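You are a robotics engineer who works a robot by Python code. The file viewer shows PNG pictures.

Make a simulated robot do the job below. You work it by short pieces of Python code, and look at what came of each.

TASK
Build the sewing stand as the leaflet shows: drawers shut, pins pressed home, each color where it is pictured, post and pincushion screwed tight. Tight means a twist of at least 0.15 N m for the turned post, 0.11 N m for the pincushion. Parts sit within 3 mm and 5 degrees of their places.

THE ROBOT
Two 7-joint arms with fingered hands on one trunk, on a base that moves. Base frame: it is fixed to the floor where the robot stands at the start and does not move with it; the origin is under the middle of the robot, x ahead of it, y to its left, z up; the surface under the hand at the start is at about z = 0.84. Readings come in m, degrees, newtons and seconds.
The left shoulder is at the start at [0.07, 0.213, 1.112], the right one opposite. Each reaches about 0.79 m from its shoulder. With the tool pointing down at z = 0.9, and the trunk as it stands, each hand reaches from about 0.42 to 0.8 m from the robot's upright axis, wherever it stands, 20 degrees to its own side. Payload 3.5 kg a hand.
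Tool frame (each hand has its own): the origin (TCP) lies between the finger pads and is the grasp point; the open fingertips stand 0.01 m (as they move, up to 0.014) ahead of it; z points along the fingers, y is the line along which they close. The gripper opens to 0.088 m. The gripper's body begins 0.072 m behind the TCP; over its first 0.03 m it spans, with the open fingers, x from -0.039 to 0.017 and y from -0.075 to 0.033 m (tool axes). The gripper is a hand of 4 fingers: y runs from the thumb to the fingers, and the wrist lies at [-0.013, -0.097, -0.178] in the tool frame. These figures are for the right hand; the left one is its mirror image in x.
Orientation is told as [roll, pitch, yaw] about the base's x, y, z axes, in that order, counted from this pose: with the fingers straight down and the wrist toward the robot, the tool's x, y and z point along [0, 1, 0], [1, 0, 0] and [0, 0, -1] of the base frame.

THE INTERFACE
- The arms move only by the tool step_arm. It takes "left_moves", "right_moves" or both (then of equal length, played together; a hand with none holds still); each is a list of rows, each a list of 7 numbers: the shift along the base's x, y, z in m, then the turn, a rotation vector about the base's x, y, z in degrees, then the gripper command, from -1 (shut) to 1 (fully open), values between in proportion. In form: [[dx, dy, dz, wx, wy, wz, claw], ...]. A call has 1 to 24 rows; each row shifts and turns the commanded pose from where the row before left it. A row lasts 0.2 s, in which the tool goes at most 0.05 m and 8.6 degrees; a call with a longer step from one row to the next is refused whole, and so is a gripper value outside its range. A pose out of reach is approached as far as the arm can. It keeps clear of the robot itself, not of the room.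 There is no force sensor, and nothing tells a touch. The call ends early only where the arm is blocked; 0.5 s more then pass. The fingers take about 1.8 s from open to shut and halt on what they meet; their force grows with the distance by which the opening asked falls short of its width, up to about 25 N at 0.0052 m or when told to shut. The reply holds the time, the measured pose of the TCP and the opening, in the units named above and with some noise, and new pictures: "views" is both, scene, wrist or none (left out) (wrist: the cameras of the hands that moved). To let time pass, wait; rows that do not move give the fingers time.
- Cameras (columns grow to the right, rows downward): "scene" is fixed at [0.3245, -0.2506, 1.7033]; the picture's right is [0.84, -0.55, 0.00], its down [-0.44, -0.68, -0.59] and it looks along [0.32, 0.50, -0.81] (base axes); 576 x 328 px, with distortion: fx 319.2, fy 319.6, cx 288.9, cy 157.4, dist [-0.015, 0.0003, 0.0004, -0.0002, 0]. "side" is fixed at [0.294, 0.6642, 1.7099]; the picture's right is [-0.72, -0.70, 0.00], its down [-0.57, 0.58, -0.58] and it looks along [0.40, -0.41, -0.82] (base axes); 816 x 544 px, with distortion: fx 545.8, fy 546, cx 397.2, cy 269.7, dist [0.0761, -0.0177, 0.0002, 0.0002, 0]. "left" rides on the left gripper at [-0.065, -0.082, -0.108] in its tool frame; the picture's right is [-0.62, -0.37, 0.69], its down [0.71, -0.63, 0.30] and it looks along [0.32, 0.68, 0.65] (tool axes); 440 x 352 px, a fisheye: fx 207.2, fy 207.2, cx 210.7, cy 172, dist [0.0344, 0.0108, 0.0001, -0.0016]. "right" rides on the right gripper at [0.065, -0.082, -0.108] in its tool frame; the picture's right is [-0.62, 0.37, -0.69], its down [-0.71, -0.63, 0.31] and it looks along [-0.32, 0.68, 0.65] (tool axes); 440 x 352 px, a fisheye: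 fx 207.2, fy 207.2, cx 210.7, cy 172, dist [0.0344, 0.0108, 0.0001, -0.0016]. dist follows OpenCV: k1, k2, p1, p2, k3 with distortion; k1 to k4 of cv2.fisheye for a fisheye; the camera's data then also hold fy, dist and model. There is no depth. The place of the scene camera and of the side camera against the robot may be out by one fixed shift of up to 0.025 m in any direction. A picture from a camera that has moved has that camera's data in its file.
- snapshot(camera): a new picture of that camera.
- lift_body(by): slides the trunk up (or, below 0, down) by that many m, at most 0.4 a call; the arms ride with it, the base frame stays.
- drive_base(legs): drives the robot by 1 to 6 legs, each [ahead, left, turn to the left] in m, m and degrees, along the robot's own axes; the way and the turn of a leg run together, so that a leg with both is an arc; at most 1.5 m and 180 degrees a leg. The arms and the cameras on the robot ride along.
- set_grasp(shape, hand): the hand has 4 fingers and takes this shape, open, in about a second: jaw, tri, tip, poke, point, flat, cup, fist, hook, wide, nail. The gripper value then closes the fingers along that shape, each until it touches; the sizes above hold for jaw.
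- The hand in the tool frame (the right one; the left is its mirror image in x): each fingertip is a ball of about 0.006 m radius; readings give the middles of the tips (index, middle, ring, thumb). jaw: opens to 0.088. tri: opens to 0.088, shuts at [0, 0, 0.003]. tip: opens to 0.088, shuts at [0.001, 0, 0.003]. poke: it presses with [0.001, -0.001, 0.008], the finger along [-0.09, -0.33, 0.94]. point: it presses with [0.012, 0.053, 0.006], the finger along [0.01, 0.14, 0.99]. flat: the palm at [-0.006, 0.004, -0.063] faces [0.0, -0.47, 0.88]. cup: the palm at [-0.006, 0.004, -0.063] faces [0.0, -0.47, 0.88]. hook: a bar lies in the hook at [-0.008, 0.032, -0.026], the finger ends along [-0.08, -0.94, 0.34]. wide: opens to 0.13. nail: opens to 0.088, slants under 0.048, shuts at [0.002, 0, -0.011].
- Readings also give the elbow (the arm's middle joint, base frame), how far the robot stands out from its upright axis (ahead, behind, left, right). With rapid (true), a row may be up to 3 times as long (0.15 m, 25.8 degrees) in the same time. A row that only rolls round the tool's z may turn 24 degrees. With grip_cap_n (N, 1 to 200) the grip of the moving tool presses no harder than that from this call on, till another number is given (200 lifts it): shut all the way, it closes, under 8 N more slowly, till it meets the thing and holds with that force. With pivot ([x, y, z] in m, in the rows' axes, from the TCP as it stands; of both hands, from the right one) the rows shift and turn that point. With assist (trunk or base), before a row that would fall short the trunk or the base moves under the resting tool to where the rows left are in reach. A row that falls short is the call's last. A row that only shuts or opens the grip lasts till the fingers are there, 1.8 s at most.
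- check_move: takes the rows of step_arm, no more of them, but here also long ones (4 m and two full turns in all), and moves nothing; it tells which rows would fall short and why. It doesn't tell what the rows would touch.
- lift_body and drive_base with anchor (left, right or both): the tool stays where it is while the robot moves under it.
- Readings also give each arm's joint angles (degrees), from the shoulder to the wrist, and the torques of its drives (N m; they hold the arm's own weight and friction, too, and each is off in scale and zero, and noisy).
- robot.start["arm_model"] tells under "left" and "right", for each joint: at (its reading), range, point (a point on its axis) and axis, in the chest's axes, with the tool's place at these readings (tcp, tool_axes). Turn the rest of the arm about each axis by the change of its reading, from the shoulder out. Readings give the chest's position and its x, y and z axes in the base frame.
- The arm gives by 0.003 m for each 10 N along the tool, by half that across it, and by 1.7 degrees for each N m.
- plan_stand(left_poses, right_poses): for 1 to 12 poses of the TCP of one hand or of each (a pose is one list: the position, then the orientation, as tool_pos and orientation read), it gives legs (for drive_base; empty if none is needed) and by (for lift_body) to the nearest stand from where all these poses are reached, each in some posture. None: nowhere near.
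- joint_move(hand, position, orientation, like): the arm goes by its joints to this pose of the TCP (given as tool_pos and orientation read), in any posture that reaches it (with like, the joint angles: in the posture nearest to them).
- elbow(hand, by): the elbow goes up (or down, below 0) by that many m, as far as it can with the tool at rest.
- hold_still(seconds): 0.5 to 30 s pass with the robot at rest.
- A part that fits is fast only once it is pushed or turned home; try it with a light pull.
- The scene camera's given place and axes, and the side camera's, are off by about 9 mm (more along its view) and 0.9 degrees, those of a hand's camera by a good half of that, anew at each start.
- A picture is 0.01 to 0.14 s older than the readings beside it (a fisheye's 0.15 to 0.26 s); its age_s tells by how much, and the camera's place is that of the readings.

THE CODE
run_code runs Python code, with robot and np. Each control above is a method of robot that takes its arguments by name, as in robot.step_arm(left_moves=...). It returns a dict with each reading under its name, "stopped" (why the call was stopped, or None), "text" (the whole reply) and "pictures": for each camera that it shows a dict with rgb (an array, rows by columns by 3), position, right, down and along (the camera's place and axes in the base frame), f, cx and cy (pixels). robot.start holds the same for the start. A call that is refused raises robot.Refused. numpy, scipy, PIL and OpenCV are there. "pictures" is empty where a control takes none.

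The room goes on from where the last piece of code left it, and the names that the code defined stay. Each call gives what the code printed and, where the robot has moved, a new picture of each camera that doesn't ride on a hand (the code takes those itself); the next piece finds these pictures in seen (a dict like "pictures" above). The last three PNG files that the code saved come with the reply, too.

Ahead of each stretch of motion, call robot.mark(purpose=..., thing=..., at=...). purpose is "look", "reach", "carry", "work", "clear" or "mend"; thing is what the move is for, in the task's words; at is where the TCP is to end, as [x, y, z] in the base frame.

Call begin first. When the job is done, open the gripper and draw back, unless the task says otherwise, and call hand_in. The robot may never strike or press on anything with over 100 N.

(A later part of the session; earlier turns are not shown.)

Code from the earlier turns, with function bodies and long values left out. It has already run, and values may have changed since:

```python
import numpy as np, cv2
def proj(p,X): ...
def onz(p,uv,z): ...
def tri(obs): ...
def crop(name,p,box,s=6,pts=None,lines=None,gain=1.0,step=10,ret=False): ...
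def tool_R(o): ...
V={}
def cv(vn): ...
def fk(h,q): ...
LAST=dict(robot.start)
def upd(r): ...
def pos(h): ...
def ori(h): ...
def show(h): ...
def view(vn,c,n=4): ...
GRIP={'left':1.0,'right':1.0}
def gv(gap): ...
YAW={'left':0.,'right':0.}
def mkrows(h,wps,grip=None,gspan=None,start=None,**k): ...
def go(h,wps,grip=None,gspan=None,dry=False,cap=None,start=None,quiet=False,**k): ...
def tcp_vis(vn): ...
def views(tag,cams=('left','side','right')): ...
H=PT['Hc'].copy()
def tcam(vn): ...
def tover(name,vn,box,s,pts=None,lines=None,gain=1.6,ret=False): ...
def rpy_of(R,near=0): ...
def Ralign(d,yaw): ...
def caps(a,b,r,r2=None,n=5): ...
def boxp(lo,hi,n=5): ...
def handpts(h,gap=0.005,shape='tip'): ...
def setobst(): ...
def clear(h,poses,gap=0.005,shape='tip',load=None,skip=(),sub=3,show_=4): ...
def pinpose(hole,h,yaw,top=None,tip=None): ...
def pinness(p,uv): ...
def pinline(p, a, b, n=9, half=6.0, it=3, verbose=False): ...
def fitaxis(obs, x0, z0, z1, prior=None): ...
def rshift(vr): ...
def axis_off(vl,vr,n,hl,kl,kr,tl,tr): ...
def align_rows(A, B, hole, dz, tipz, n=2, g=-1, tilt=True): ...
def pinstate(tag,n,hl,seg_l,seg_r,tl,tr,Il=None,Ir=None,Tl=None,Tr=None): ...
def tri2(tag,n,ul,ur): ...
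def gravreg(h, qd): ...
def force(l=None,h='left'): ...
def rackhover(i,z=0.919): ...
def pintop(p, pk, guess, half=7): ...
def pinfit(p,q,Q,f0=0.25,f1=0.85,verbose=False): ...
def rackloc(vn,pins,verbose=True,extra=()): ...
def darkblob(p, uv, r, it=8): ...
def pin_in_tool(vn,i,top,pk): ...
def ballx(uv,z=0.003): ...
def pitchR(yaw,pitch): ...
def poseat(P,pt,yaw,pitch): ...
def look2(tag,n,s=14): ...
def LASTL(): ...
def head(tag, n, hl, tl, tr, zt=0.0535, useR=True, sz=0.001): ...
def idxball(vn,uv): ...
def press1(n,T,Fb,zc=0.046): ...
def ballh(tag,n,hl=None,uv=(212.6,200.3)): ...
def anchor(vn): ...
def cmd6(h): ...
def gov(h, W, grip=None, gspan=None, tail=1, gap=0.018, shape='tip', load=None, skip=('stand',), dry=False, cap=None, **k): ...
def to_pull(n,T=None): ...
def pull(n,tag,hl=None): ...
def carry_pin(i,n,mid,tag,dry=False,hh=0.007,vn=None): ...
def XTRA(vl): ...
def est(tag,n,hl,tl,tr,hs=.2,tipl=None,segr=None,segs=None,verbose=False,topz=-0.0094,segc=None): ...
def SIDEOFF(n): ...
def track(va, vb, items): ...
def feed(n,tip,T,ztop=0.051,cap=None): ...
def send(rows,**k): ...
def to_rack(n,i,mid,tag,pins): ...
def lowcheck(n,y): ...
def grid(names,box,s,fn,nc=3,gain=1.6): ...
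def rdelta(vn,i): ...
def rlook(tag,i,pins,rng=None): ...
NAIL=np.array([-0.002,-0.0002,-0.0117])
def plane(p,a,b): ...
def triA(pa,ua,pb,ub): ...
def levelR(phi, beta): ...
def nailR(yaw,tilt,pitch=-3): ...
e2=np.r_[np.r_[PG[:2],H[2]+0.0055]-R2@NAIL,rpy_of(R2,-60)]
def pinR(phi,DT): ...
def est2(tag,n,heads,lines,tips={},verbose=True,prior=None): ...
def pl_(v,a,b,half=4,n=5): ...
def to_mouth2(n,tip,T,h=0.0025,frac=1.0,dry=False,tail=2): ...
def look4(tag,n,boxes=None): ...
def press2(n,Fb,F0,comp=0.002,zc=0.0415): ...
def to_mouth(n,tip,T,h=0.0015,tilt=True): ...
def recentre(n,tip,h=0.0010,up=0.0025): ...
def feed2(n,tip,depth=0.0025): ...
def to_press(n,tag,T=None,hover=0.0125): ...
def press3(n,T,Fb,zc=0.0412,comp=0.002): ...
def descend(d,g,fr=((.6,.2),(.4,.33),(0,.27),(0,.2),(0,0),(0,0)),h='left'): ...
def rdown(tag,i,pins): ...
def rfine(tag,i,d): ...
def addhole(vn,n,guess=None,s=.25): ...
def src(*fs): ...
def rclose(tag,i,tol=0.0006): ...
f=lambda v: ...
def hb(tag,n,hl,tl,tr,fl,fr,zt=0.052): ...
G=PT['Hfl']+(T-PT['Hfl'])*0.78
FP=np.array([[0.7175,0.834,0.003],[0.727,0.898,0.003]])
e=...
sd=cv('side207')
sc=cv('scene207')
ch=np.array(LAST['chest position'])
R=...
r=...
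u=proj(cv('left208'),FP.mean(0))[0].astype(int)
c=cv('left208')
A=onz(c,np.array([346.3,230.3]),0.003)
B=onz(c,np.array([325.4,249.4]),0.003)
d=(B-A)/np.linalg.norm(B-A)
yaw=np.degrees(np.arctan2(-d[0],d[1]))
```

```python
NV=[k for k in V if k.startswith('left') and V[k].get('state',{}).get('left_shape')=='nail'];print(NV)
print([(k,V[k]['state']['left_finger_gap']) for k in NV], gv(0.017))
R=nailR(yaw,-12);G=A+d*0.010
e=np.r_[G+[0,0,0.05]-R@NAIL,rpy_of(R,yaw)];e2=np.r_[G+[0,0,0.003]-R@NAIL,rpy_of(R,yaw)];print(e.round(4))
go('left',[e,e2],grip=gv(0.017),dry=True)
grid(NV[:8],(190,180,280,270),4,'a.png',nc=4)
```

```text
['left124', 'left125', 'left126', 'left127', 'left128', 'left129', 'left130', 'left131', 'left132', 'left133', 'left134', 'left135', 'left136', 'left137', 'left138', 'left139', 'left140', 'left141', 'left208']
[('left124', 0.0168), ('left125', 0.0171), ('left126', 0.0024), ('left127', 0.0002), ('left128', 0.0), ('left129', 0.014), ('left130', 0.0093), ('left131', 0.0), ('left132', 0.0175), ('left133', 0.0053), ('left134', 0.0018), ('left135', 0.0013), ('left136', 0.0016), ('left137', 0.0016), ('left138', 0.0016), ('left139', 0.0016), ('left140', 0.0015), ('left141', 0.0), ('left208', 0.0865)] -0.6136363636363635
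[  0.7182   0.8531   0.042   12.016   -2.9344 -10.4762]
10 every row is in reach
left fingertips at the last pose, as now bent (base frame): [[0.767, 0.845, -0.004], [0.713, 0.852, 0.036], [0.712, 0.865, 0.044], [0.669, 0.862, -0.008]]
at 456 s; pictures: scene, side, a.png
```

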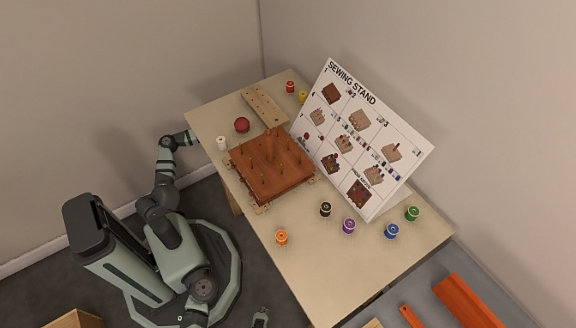

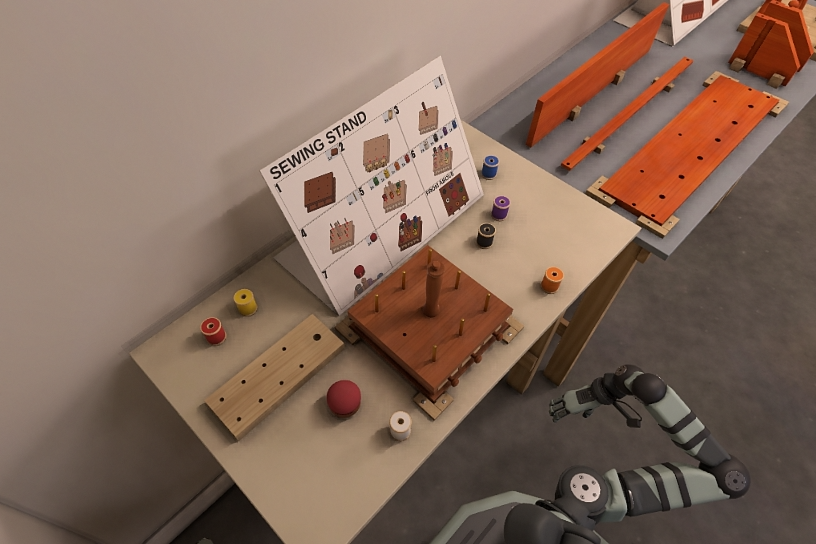

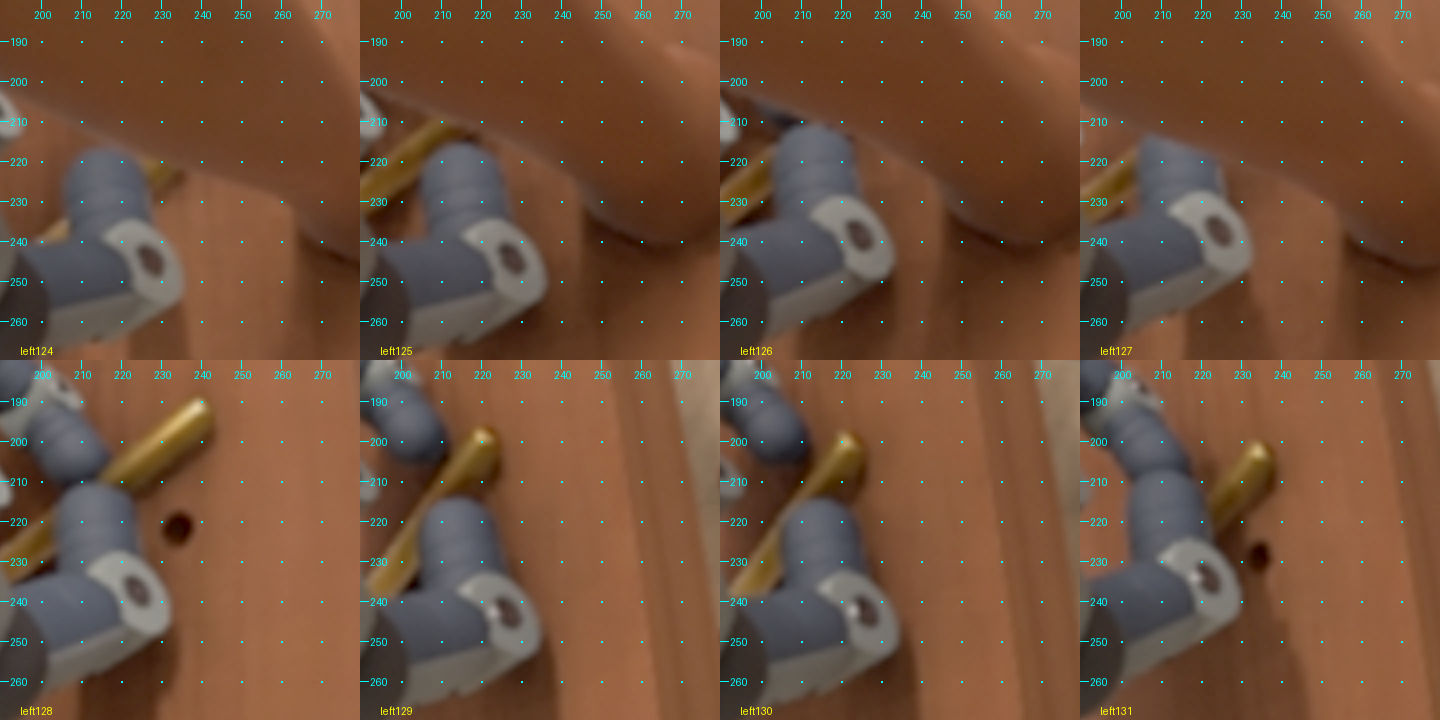

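```python
robot.mark(purpose='reach',thing='pin on the floor',at=[round(float(v),3) for v in e2[:3]])
anchor('left208');rows,poses=mkrows('left',[e],grip=gv(0.017),gspan=(0,0.3),start=cmd6('left'),v=0.04)
send({'left':rows+[[0,0,0,0,0,0,rows[-1][6]]]*2});YAW['left']=e[5];show('left');print(LAST['left_elbow'],LAST['stands out'],LAST['left_fingertips'],force()[0])
views(209,('left',));c=cv('left209');uv=proj(c,[A,B]);lo=uv.min(0).astype(int)-15;hi=uv.max(0).astype(int)+15
crop('a.png',V['left209'],(lo[0],lo[1],hi[0],hi[1]),12,gain=2.0,pts=uv)
```

```text
left t 459.0 pos [0.7183 0.8549 0.0415] ori [ 11.9  -2.9 -10.6] gap 0.0177 q [85.9, 55.0, 44.5, 64.9, 5.3, 1.7, -80.9] stop None chest [0.1392, 0.3842, 0.4501]
[0.3972, 0.8266, 0.4155] [0.623, 0.265, 0.518, 0.536] [[-0.0017, 0.0153, -0.0114], [0.0073, -0.0023, -0.0386], [0.021, -0.0057, -0.0461], [-0.0021, -0.0152, -0.012]] [ 0.1  0.3 -0.2]
at 459 s; pictures: scene, side, a.png
```

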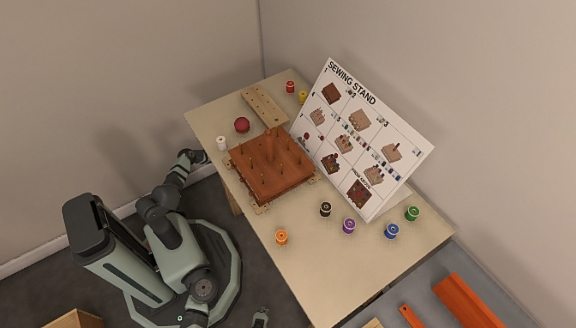

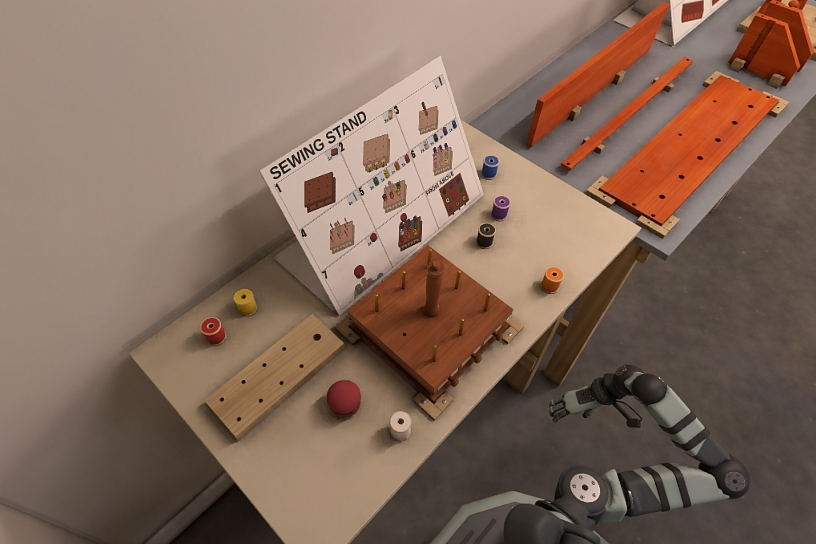

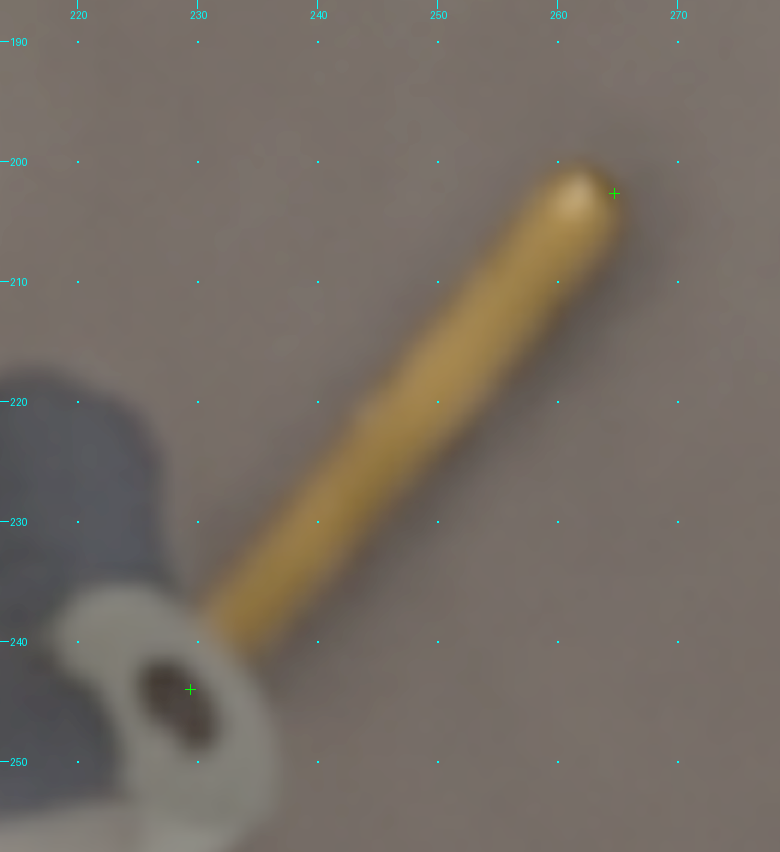

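```python
c8,c9=cv('left208'),cv('left209')
X,res=tri([(c8,np.array([346.3,230.3])),(c9,np.array([261.4,204.2]))]);print(X.round(4),res)
pk=pinline(c9,np.array([257.5,209.0]),np.array([235.5,236.5]),half=7,verbose=True)
for z in(0.0027,X[2]):
    a=onz(c9,np.array([261.4,204.2]),z);l0,l1=onz(c9,pk[0],z),onz(c9,pk[-1],z);dd=(l1-l0)/np.linalg.norm(l1-l0);print(round(z,4),a.round(4),l0.round(4),np.degrees(np.arctan2(-dd[0],dd[1])).round(1))
print(tcp_vis('left209').round(4),cmd6('left').round(4),c9['position'].round(4))
for k in('left128','left129','left130','left131','left132','left133','left134','left135'):
    s=V[k]['state'];print(k,s['left_tool_pos'],s['left_orientation'],s['left_finger_gap'],s['left_fingertips'][0],s['left_fingertips'][3],force(s)[0],tcp_vis(k).round(4))
grid(['left132','left133','left134','left135'],(190,185,250,245),8,'a.png',nc=2)
```

```text
[0.7134 0.8388 0.0082] [array([-0.2,  0.5]), array([ 0.4, -1.2])]
line [257.66 209.13] [235.19 236.25] res [ 0.09  0.01  0.01 -0.08 -0.13  0.03 -0.    0.05  0.03] width [6.8 6.6 6.5 6.5 6.2 6.2 6.2 5.8 5.8]
0.0027 [0.7174 0.8423 0.0027] [0.7182 0.8479 0.0027] -9.0
0.0082 [0.7132 0.8399 0.0082] [0.714  0.8453 0.0082] -9.0
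[0.7178 0.8559 0.041 ] [  0.7182   0.8531   0.042   12.016   -2.9344 -10.4762] [0.6168 0.7843 0.1333]
left128 [0.5391, 0.332, 0.8958] [-7.2, -3.2, -59.8] 0.0 [-0.0032, 0.0038, -0.0103] [-0.0021, -0.0097, -0.0114] [-0.4 -0.2  2.9] [0.5369 0.3301 0.8965]
left129 [0.5304, 0.3291, 0.8954] [12.1, -2.6, -62.7] 0.014 [-0.0039, 0.0099, -0.0124] [-0.002, -0.0123, -0.0135] [0.2 1.  2.2] [0.5287 0.3266 0.8952]
left130 [0.5311, 0.3265, 0.8966] [12.2, -3.0, -62.7] 0.0093 [-0.0035, 0.0085, -0.0111] [-0.0025, -0.011, -0.0124] [ 1.5 -1.4  6. ] [0.5301 0.3276 0.8962]
left131 [0.5296, 0.3286, 0.9077] [12.0, -2.7, -62.7] 0.0 [-0.0036, 0.0029, -0.0112] [-0.002, -0.0062, -0.0122] [ 0.8 -0.1 -0.8] [0.5279 0.3269 0.908 ]
left132 [0.5294, 0.3274, 0.8953] [12.1, -2.8, -62.7] 0.0175 [-0.0017, 0.0143, -0.0115] [-0.0016, -0.0145, -0.0118] [-0.3  0.8  5.8] [0.53   0.3299 0.896 ]
left133 [0.5301, 0.3273, 0.8961] [12.2, -2.9, -62.7] 0.0053 [-0.0037, 0.0056, -0.0113] [-0.0018, -0.0097, -0.0119] [0.4 0.3 5.3] [0.5313 0.329  0.8966]
left134 [0.5304, 0.3273, 0.8965] [12.2, -2.9, -62.7] 0.0018 [-0.0038, 0.005, -0.0104] [-0.0015, -0.0086, -0.012] [ 2.4 -1.5  2.7] [0.5294 0.326  0.8968]
left135 [0.5282, 0.3287, 0.9114] [12.0, -2.7, -62.7] 0.0013 [-0.0033, 0.0043, -0.0099] [-0.0024, -0.0104, -0.0126] [ 0.   0.5 -0.2] [0.5273 0.3269 0.9114]
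at 459 s; pictures: a.png
```

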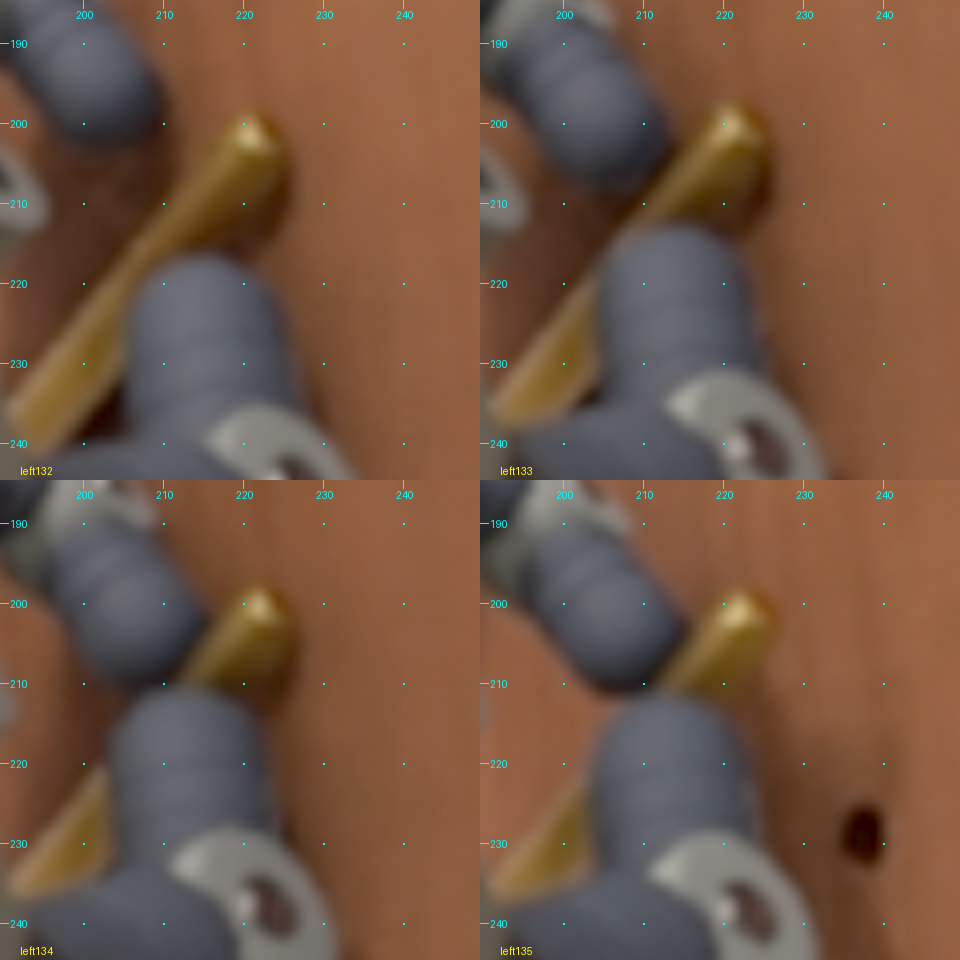

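```python
anchor('left209');yaw=-9.2;d=np.array([-np.sin(np.radians(yaw)),np.cos(np.radians(yaw)),0]);R=nailR(yaw,-12)
hd=onz(c9,np.array([261.4,204.2]),0.005);G=hd+d*0.010
e=np.r_[G[:2]-(R@NAIL)[:2],0.012,rpy_of(R,yaw)];print(e.round(4))
rows,poses=mkrows('left',[e],start=cmd6('left'),v=0.014)
send({'left':rows+[[0,0,0,0,0,0,rows[-1][6]]]*2});YAW['left']=e[5];show('left');print(force()[0])
views(210,('left',));c=cv('left210');crop('a.png',V['left210'],(190,180,270,260),12,gain=2.0,pts=proj(c,[onz(c9,np.array([261.4,204.2]),z) for z in(0.0027,0.008)]))
```

```text
[ 0.7187  0.8553  0.012  12.016  -2.9344 -9.8243]
left t 460.5 pos [0.7203 0.8528 0.0122] ori [12.3 -3.  -9.6] gap 0.0177 q [79.8, 51.3, 44.9, 59.2, 1.8, 2.0, -78.3] stop None chest [0.1392, 0.3842, 0.4501]
[ 1.7  0.4 -1.8]
at 461 s; pictures: scene, side, a.png
```

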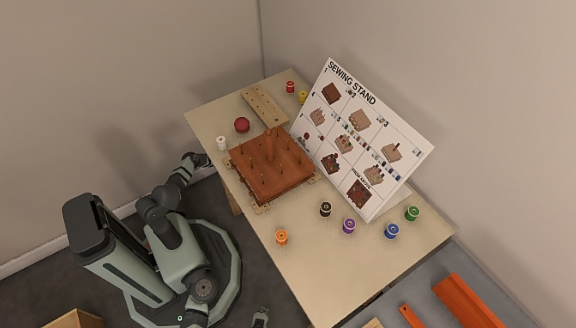

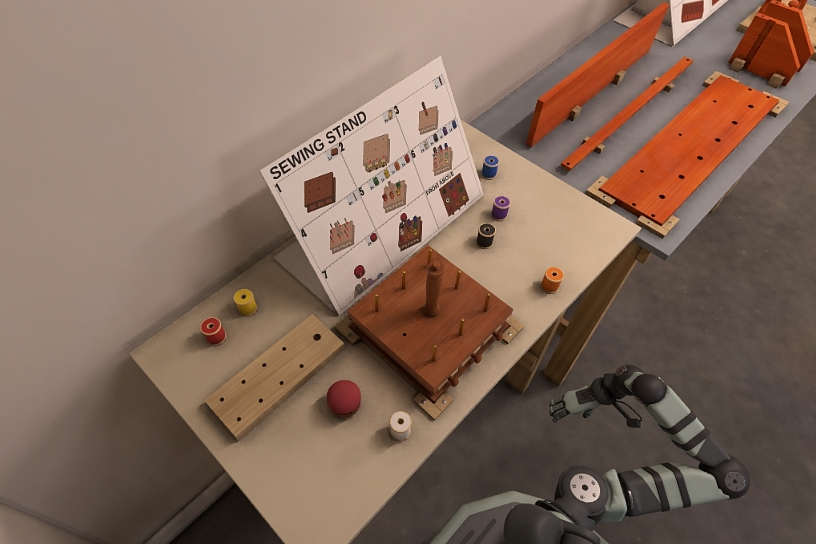

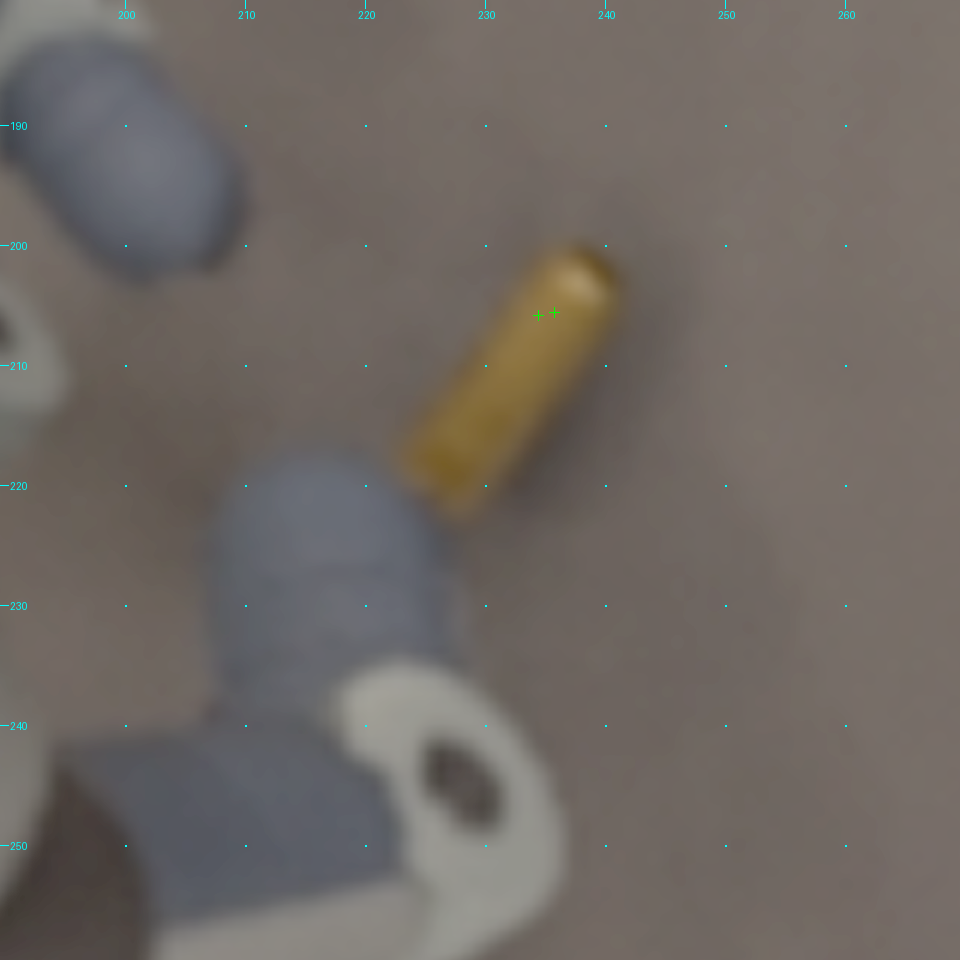

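```python
c10=cv('left210');uv=np.array([237.5,203.9])
print(tri([(c8,np.array([346.3,230.3])),(c9,np.array([261.4,204.2])),(c10,uv)]))
hd=onz(c10,uv,0.0035);t=tcp_vis('left210');Rn=tool_R(V['left210']['ori'])
# where the head lay against the hand in the grip that held
cr=cv('left132');ref=tool_R(V['left132']['ori']).T@(onz(cr,np.array([221.5,202.6]),H[2]+0.0027)-tcp_vis('left132'));print('ref',(ref*1000).round(1))
sh=hd-(t+Rn@ref);print(hd.round(4),t.round(4),(sh*1000).round(1))
anchor('left210');g=GRIP['left'];f=lambda v:[float(x) for x in v]
send({'left':[f([*(sh[:2]*.6),sh[2]*.2,0,0,0,g]),f([*(sh[:2]*.4),sh[2]*.3,0,0,0,g]),f([0,0,sh[2]*.3,0,0,0,g]),f([0,0,sh[2]*.2,0,0,0,g]),[0,0,0,0,0,0,g],[0,0,0,0,0,0,g]]});show('left');print(force()[0],LAST['left_fingertips'])
views(211,('left',));grid(['left132','left211'],(190,185,250,245),10,'a.png',nc=2)
```

```text
(array([0.7143, 0.8392, 0.0059]), [array([-0.3,  0.4]), array([ 1.5, -1.2]), array([-1. ,  0.5])])
ref [-12.9  -3.1 -10.5]
[0.7159 0.8397 0.0035] [0.7197 0.8529 0.0125] [  2.1   0.8 -16.3]
left t 461.9 pos [ 0.7209  0.8538 -0.0041] ori [12.4 -3.  -9.6] gap 0.0179 q [76.2, 48.9, 45.3, 54.6, -0.2, 0.6, -77.0] stop None chest [0.1391, 0.3842, 0.4501]
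[-2.2  0.   3.4] [[-0.0017, 0.0153, -0.0114], [0.0075, -0.0026, -0.0397], [0.021, -0.0057, -0.0461], [-0.0021, -0.0152, -0.012]]
at 462 s; pictures: scene, side, a.png
```

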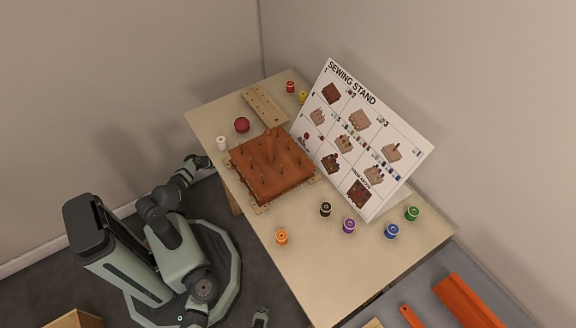

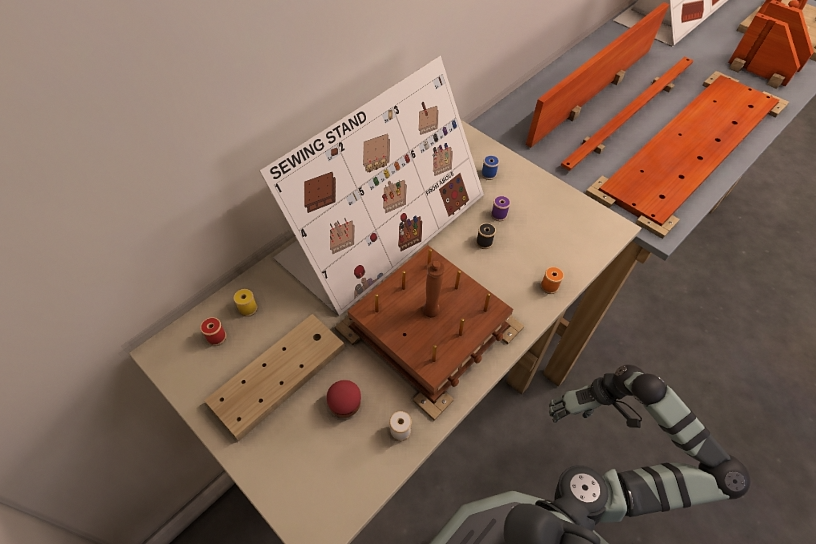

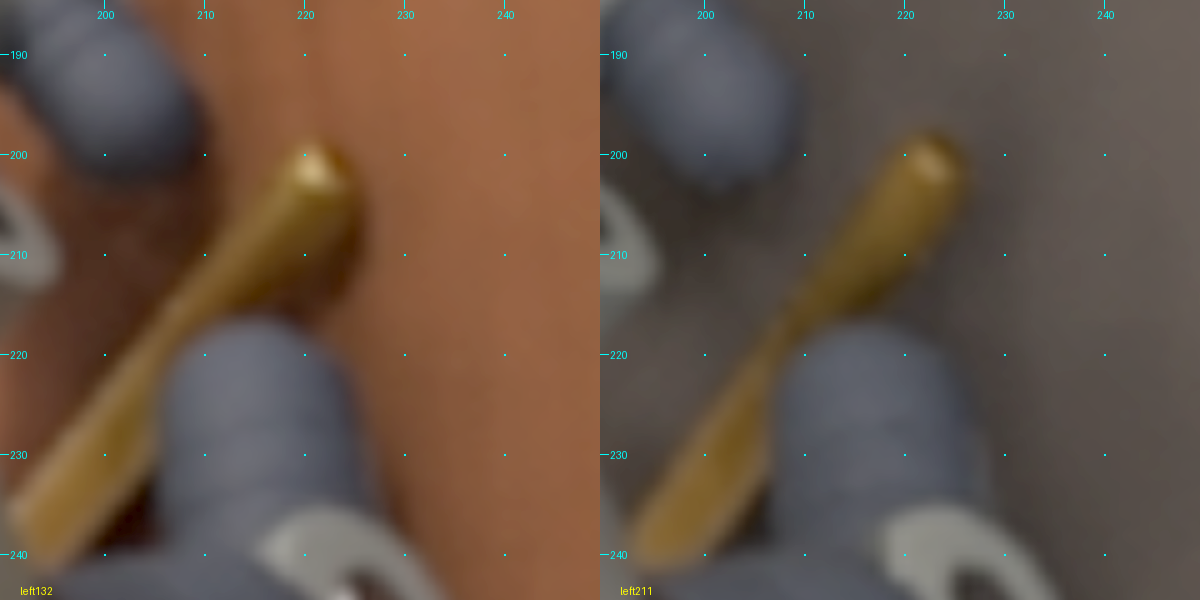

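```python
send({'left':[[0,0,0,0,0,0,-1],[0,0,0,0,0,0,-1]]},grip_cap_n=6);show('left');print(force()[0],LAST['left_fingertips'])
views(212,('left',));grid(['left134','left212'],(190,185,250,245),10,'a.png',nc=2)
```

```text
left t 463.0 pos [ 0.723   0.8536 -0.0024] ori [12.3 -3.1 -9.6] gap 0.0012 q [76.1, 48.8, 45.3, 54.4, -0.2, 0.5, -76.9] stop None chest [0.139, 0.3841, 0.4501]
[2.7 0.2 1.4] [[-0.0031, 0.0047, -0.0096], [0.0075, -0.0026, -0.0397], [0.021, -0.0057, -0.0461], [-0.0011, -0.0093, -0.0118]]
at 463 s; pictures: scene, side, a.png
```

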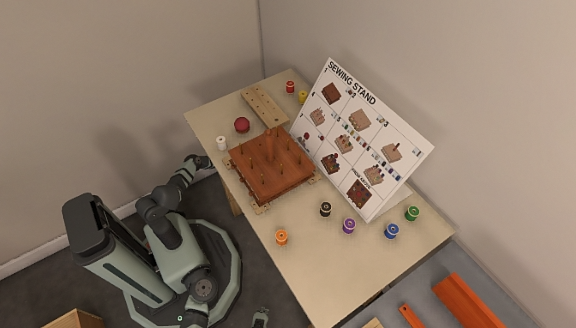

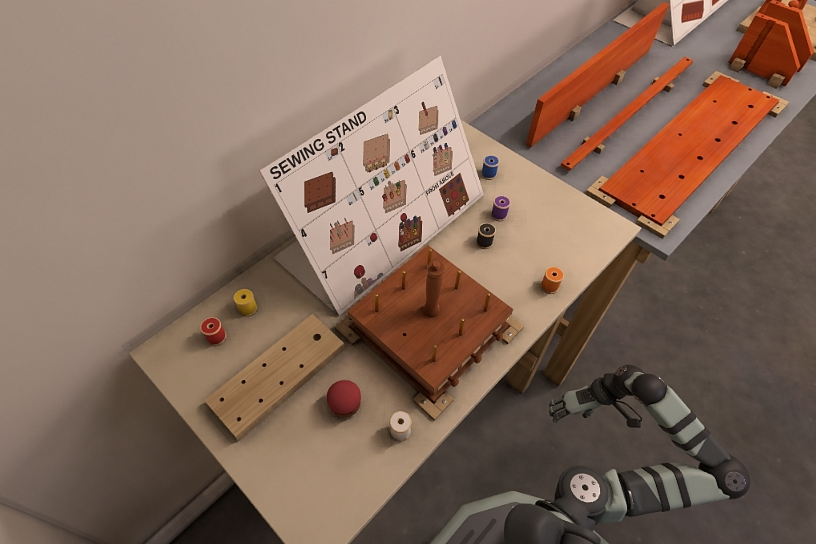

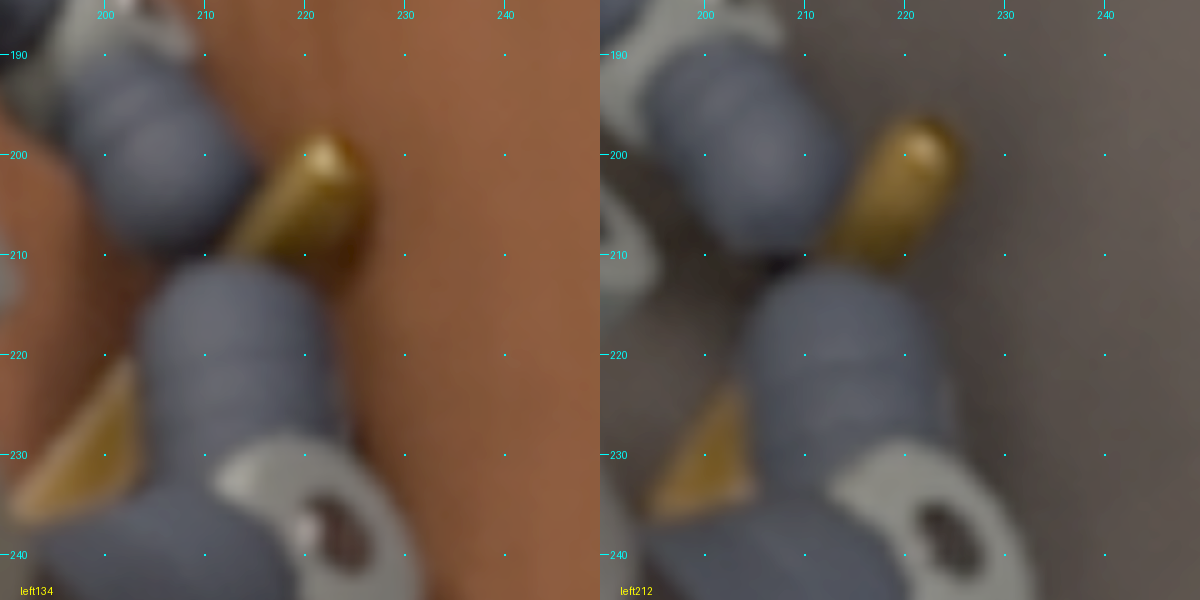

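```python
robot.mark(purpose='carry',thing='pin',at=[0.585,0.34,0.95])
send({'left':[[0,0,0.008,0,0,0,-1],[0,0,0.008,0,0,0,-1],[0,0,0,0,0,0,-1],[0,0,0,0,0,0,-1]]},grip_cap_n=5);show('left');print(force()[0],LAST['left_fingertips'])
views(213,('left',));grid(['left135','left213','left136','left137'],(180,185,260,255),8,'a.png',nc=2)
```

```text
left t 464.0 pos [0.7212 0.8523 0.0121] ori [12.4 -2.9 -9.5] gap 0.0019 q [78.7, 51.6, 47.6, 58.6, 3.0, 1.7, -79.9] stop None chest [0.1392, 0.3842, 0.4496]
[-1.2  0.1  1.2] [[-0.0031, 0.0047, -0.0096], [0.0075, -0.0034, -0.045], [0.0208, -0.0052, -0.0509], [-0.0014, -0.0092, -0.0117]]
at 464 s; pictures: scene, side, a.png
```

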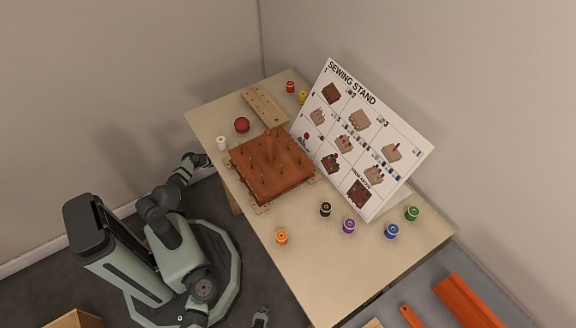

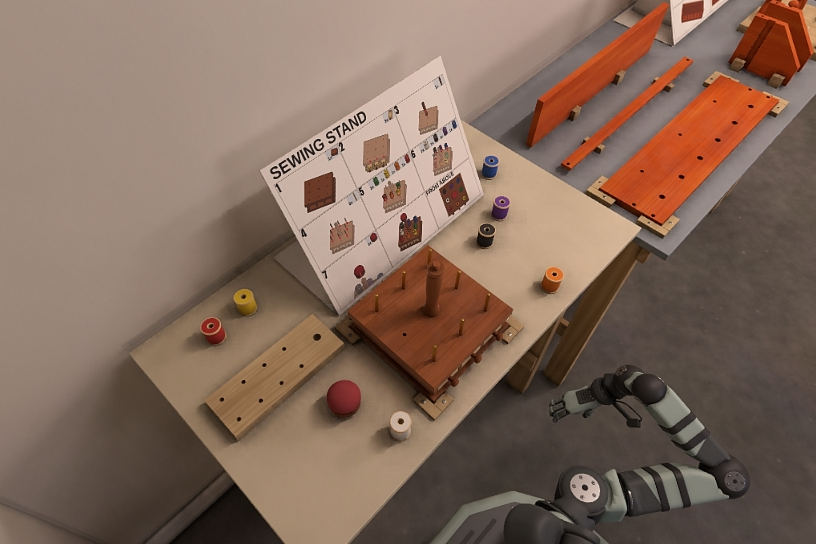

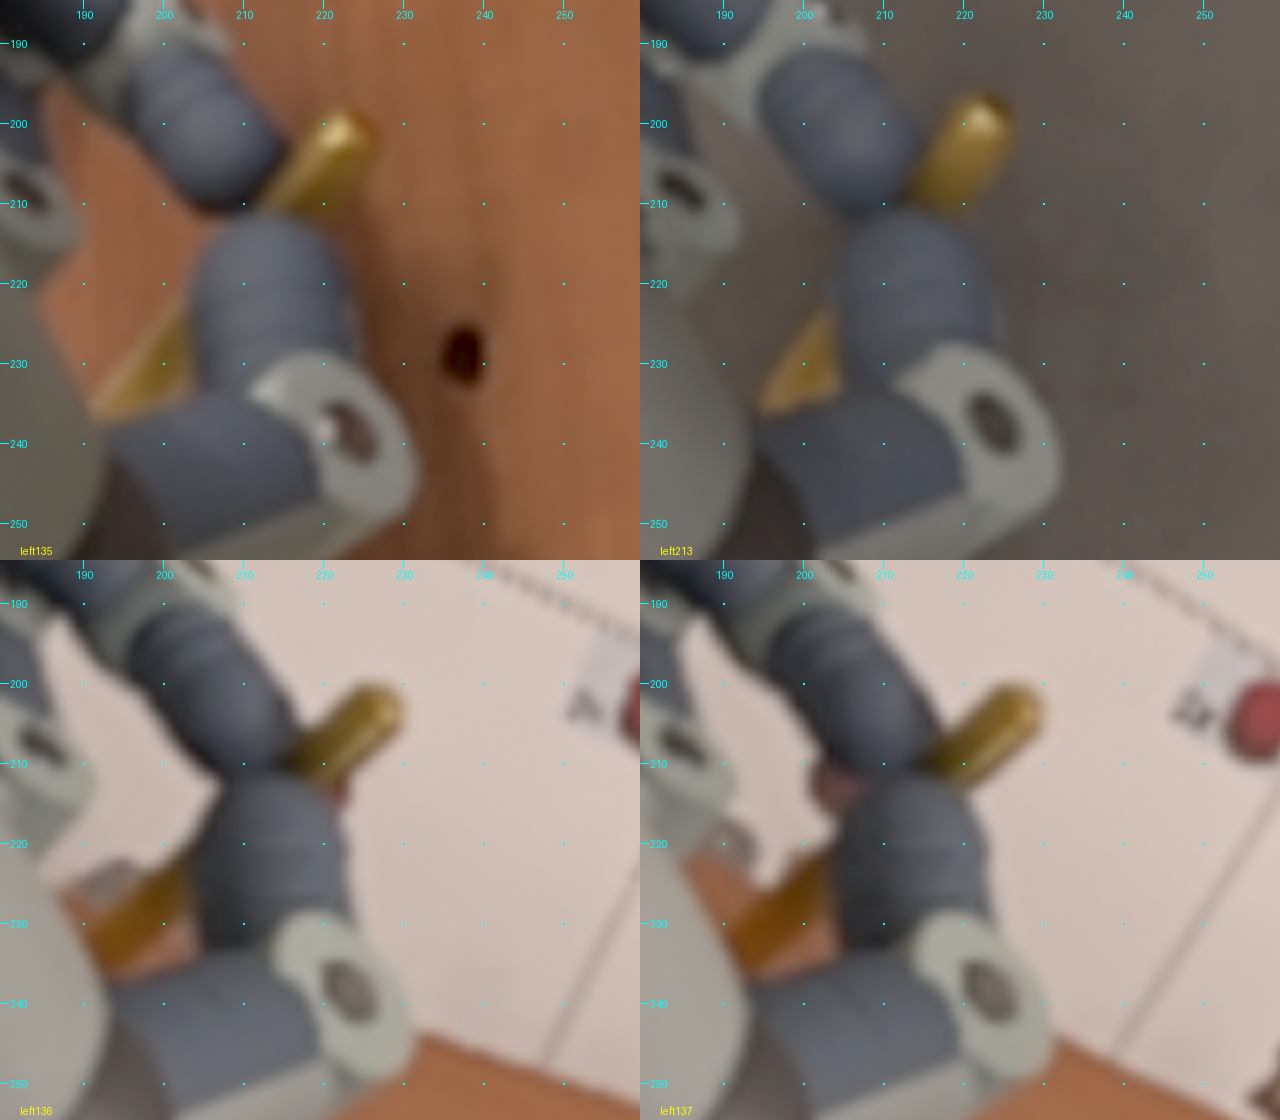

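```python
s=cmd6('left');e=np.r_[0.72,0.822,0.33,s[3:]]
rows,poses=mkrows('left',[s+[0,0,0.04,0,0,0],e],start=s,v=0.035,rad=0.03,acc=2.5)
send({'left':rows+[[0,0,0,0,0,0,-1]]*2});show('left');print(LAST['left_elbow'],LAST['stands out'],LAST['left_fingertips'])
views(214,('left',));grid(['left213','left214'],(180,185,260,255),8,'a.png',nc=2)
for k in range(135,144):
    s=V['left%d'%k]['state'];R=tool_R(s['left_orientation']);print(k,s['left_tool_pos'],'x',R[:,0].round(2),'z',R[:,2].round(2),s['left_joint angles'],s['left_finger_gap'])
```

```text
left t 466.9 pos [0.7198 0.8224 0.33  ] ori [12.2 -3.1 -9.6] gap 0.0019 q [131.2, 62.0, 52.1, 84.2, 53.4, -0.1, -81.2] stop None chest [0.1391, 0.3843, 0.4503]
[0.3429, 0.847, 0.5416] [0.617, 0.265, 0.532, 0.536] [[-0.0023, 0.0054, -0.0108], [0.0075, -0.0034, -0.045], [0.0208, -0.0052, -0.0509], [-0.0014, -0.0092, -0.0117]]
135 [0.5282, 0.3287, 0.9114] x [0.86 0.46 0.21] z [ 0.21  0.05 -0.98] [123.9, 45.8, 55.2, 134.2, 33.9, 14.1, -74.3] 0.0013
136 [0.6599, 0.3371, 0.9526] x [-0.09  0.16 -0.98] z [ 0.41 -0.89 -0.19] [85.5, 56.9, 60.0, 119.8, -29.8, 32.4, -21.9] 0.0016
137 [0.6594, 0.3358, 0.9465] x [-0.11  0.04 -0.99] z [ 0.42 -0.91 -0.08] [81.3, 55.5, 60.0, 117.6, -36.4, 29.7, -19.3] 0.0016
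138 [0.6578, 0.3326, 0.9443] x [-0.11  0.04 -0.99] z [ 0.42 -0.91 -0.08] [80.9, 55.2, 59.9, 117.6, -37.0, 29.8, -19.8] 0.0016
139 [0.6575, 0.3337, 0.9405] x [-0.11  0.04 -0.99] z [ 0.42 -0.91 -0.08] [80.7, 55.3, 60.6, 117.7, -36.4, 29.9, -19.7] 0.0016
140 [0.6588, 0.3339, 0.9372] x [-0.11  0.04 -0.99] z [ 0.42 -0.91 -0.08] [80.3, 55.1, 60.4, 117.4, -36.9, 29.7, -19.9] 0.0015
141 [0.6587, 0.3366, 0.9343] x [-0.1   0.03 -0.99] z [ 0.42 -0.91 -0.07] [79.7, 55.3, 60.1, 116.7, -38.0, 28.7, -20.3] 0.0
142 [0.6444, 0.3467, 0.9692] x [0.71 0.71 0.  ] z [ 0.14 -0.14 -0.98] [125.3, 45.4, 53.1, 111.2, 25.3, -0.6, -65.7] 0.0153
143 [0.6444, 0.3467, 0.9692] x [0.71 0.71 0.  ] z [ 0.14 -0.14 -0.98] [125.3, 45.4, 53.1, 111.2, 25.3, -0.6, -65.7] 0.0153
at 467 s; pictures: scene, side, a.png
```

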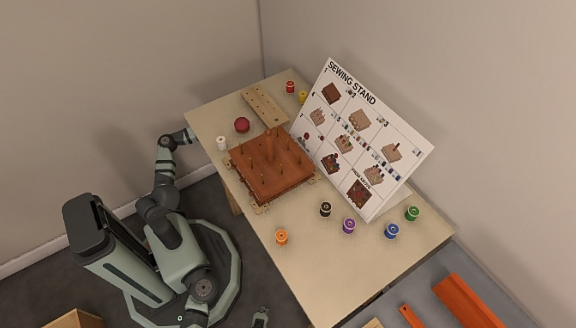

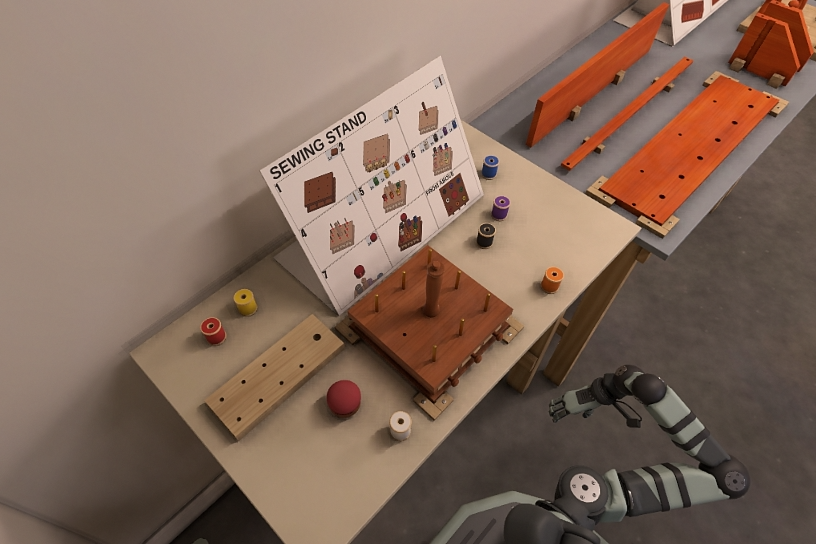

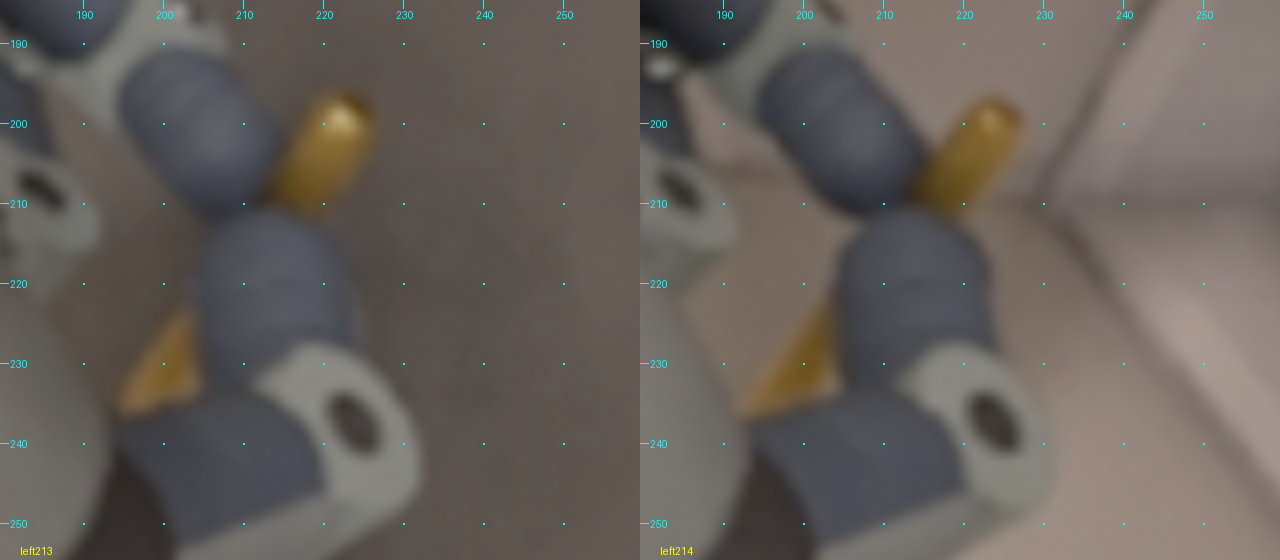

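```python
r=upd(robot.lift_body(by=0.33));print(r['stopped'],r['chest position'],r['left_finger_gap'])
if r['stopped'] is None and r['left_finger_gap']>0.0005:
    r=upd(robot.lift_body(by=0.33));print(r['stopped'],r['chest position'])
show('left');show('right')
views(215,('left',));grid(['left214','left215'],(180,185,260,255),8,'a.png',nc=2)
```

```text
None [0.1406, 0.3845, 0.7775] 0.0019
None [0.1416, 0.3841, 1.1079]
left t 476.0 pos [0.7222 0.8221 0.9879] ori [12.4 -3.  -9.6] gap 0.0019 q [130.9, 62.0, 52.6, 84.0, 53.6, 0.0, -81.4] stop None chest [0.1416, 0.3841, 1.1079]
right t 476.0 pos [ 0.3283 -0.0169  1.0009] ori [-0.2 -0.1 49.8] gap 0.0655 q [81.7, 133.2, 126.3, 131.5, 76.0, -50.3, -123.2] stop None chest [0.1416, 0.3841, 1.1079]
at 476 s; pictures: scene, side, a.png
```

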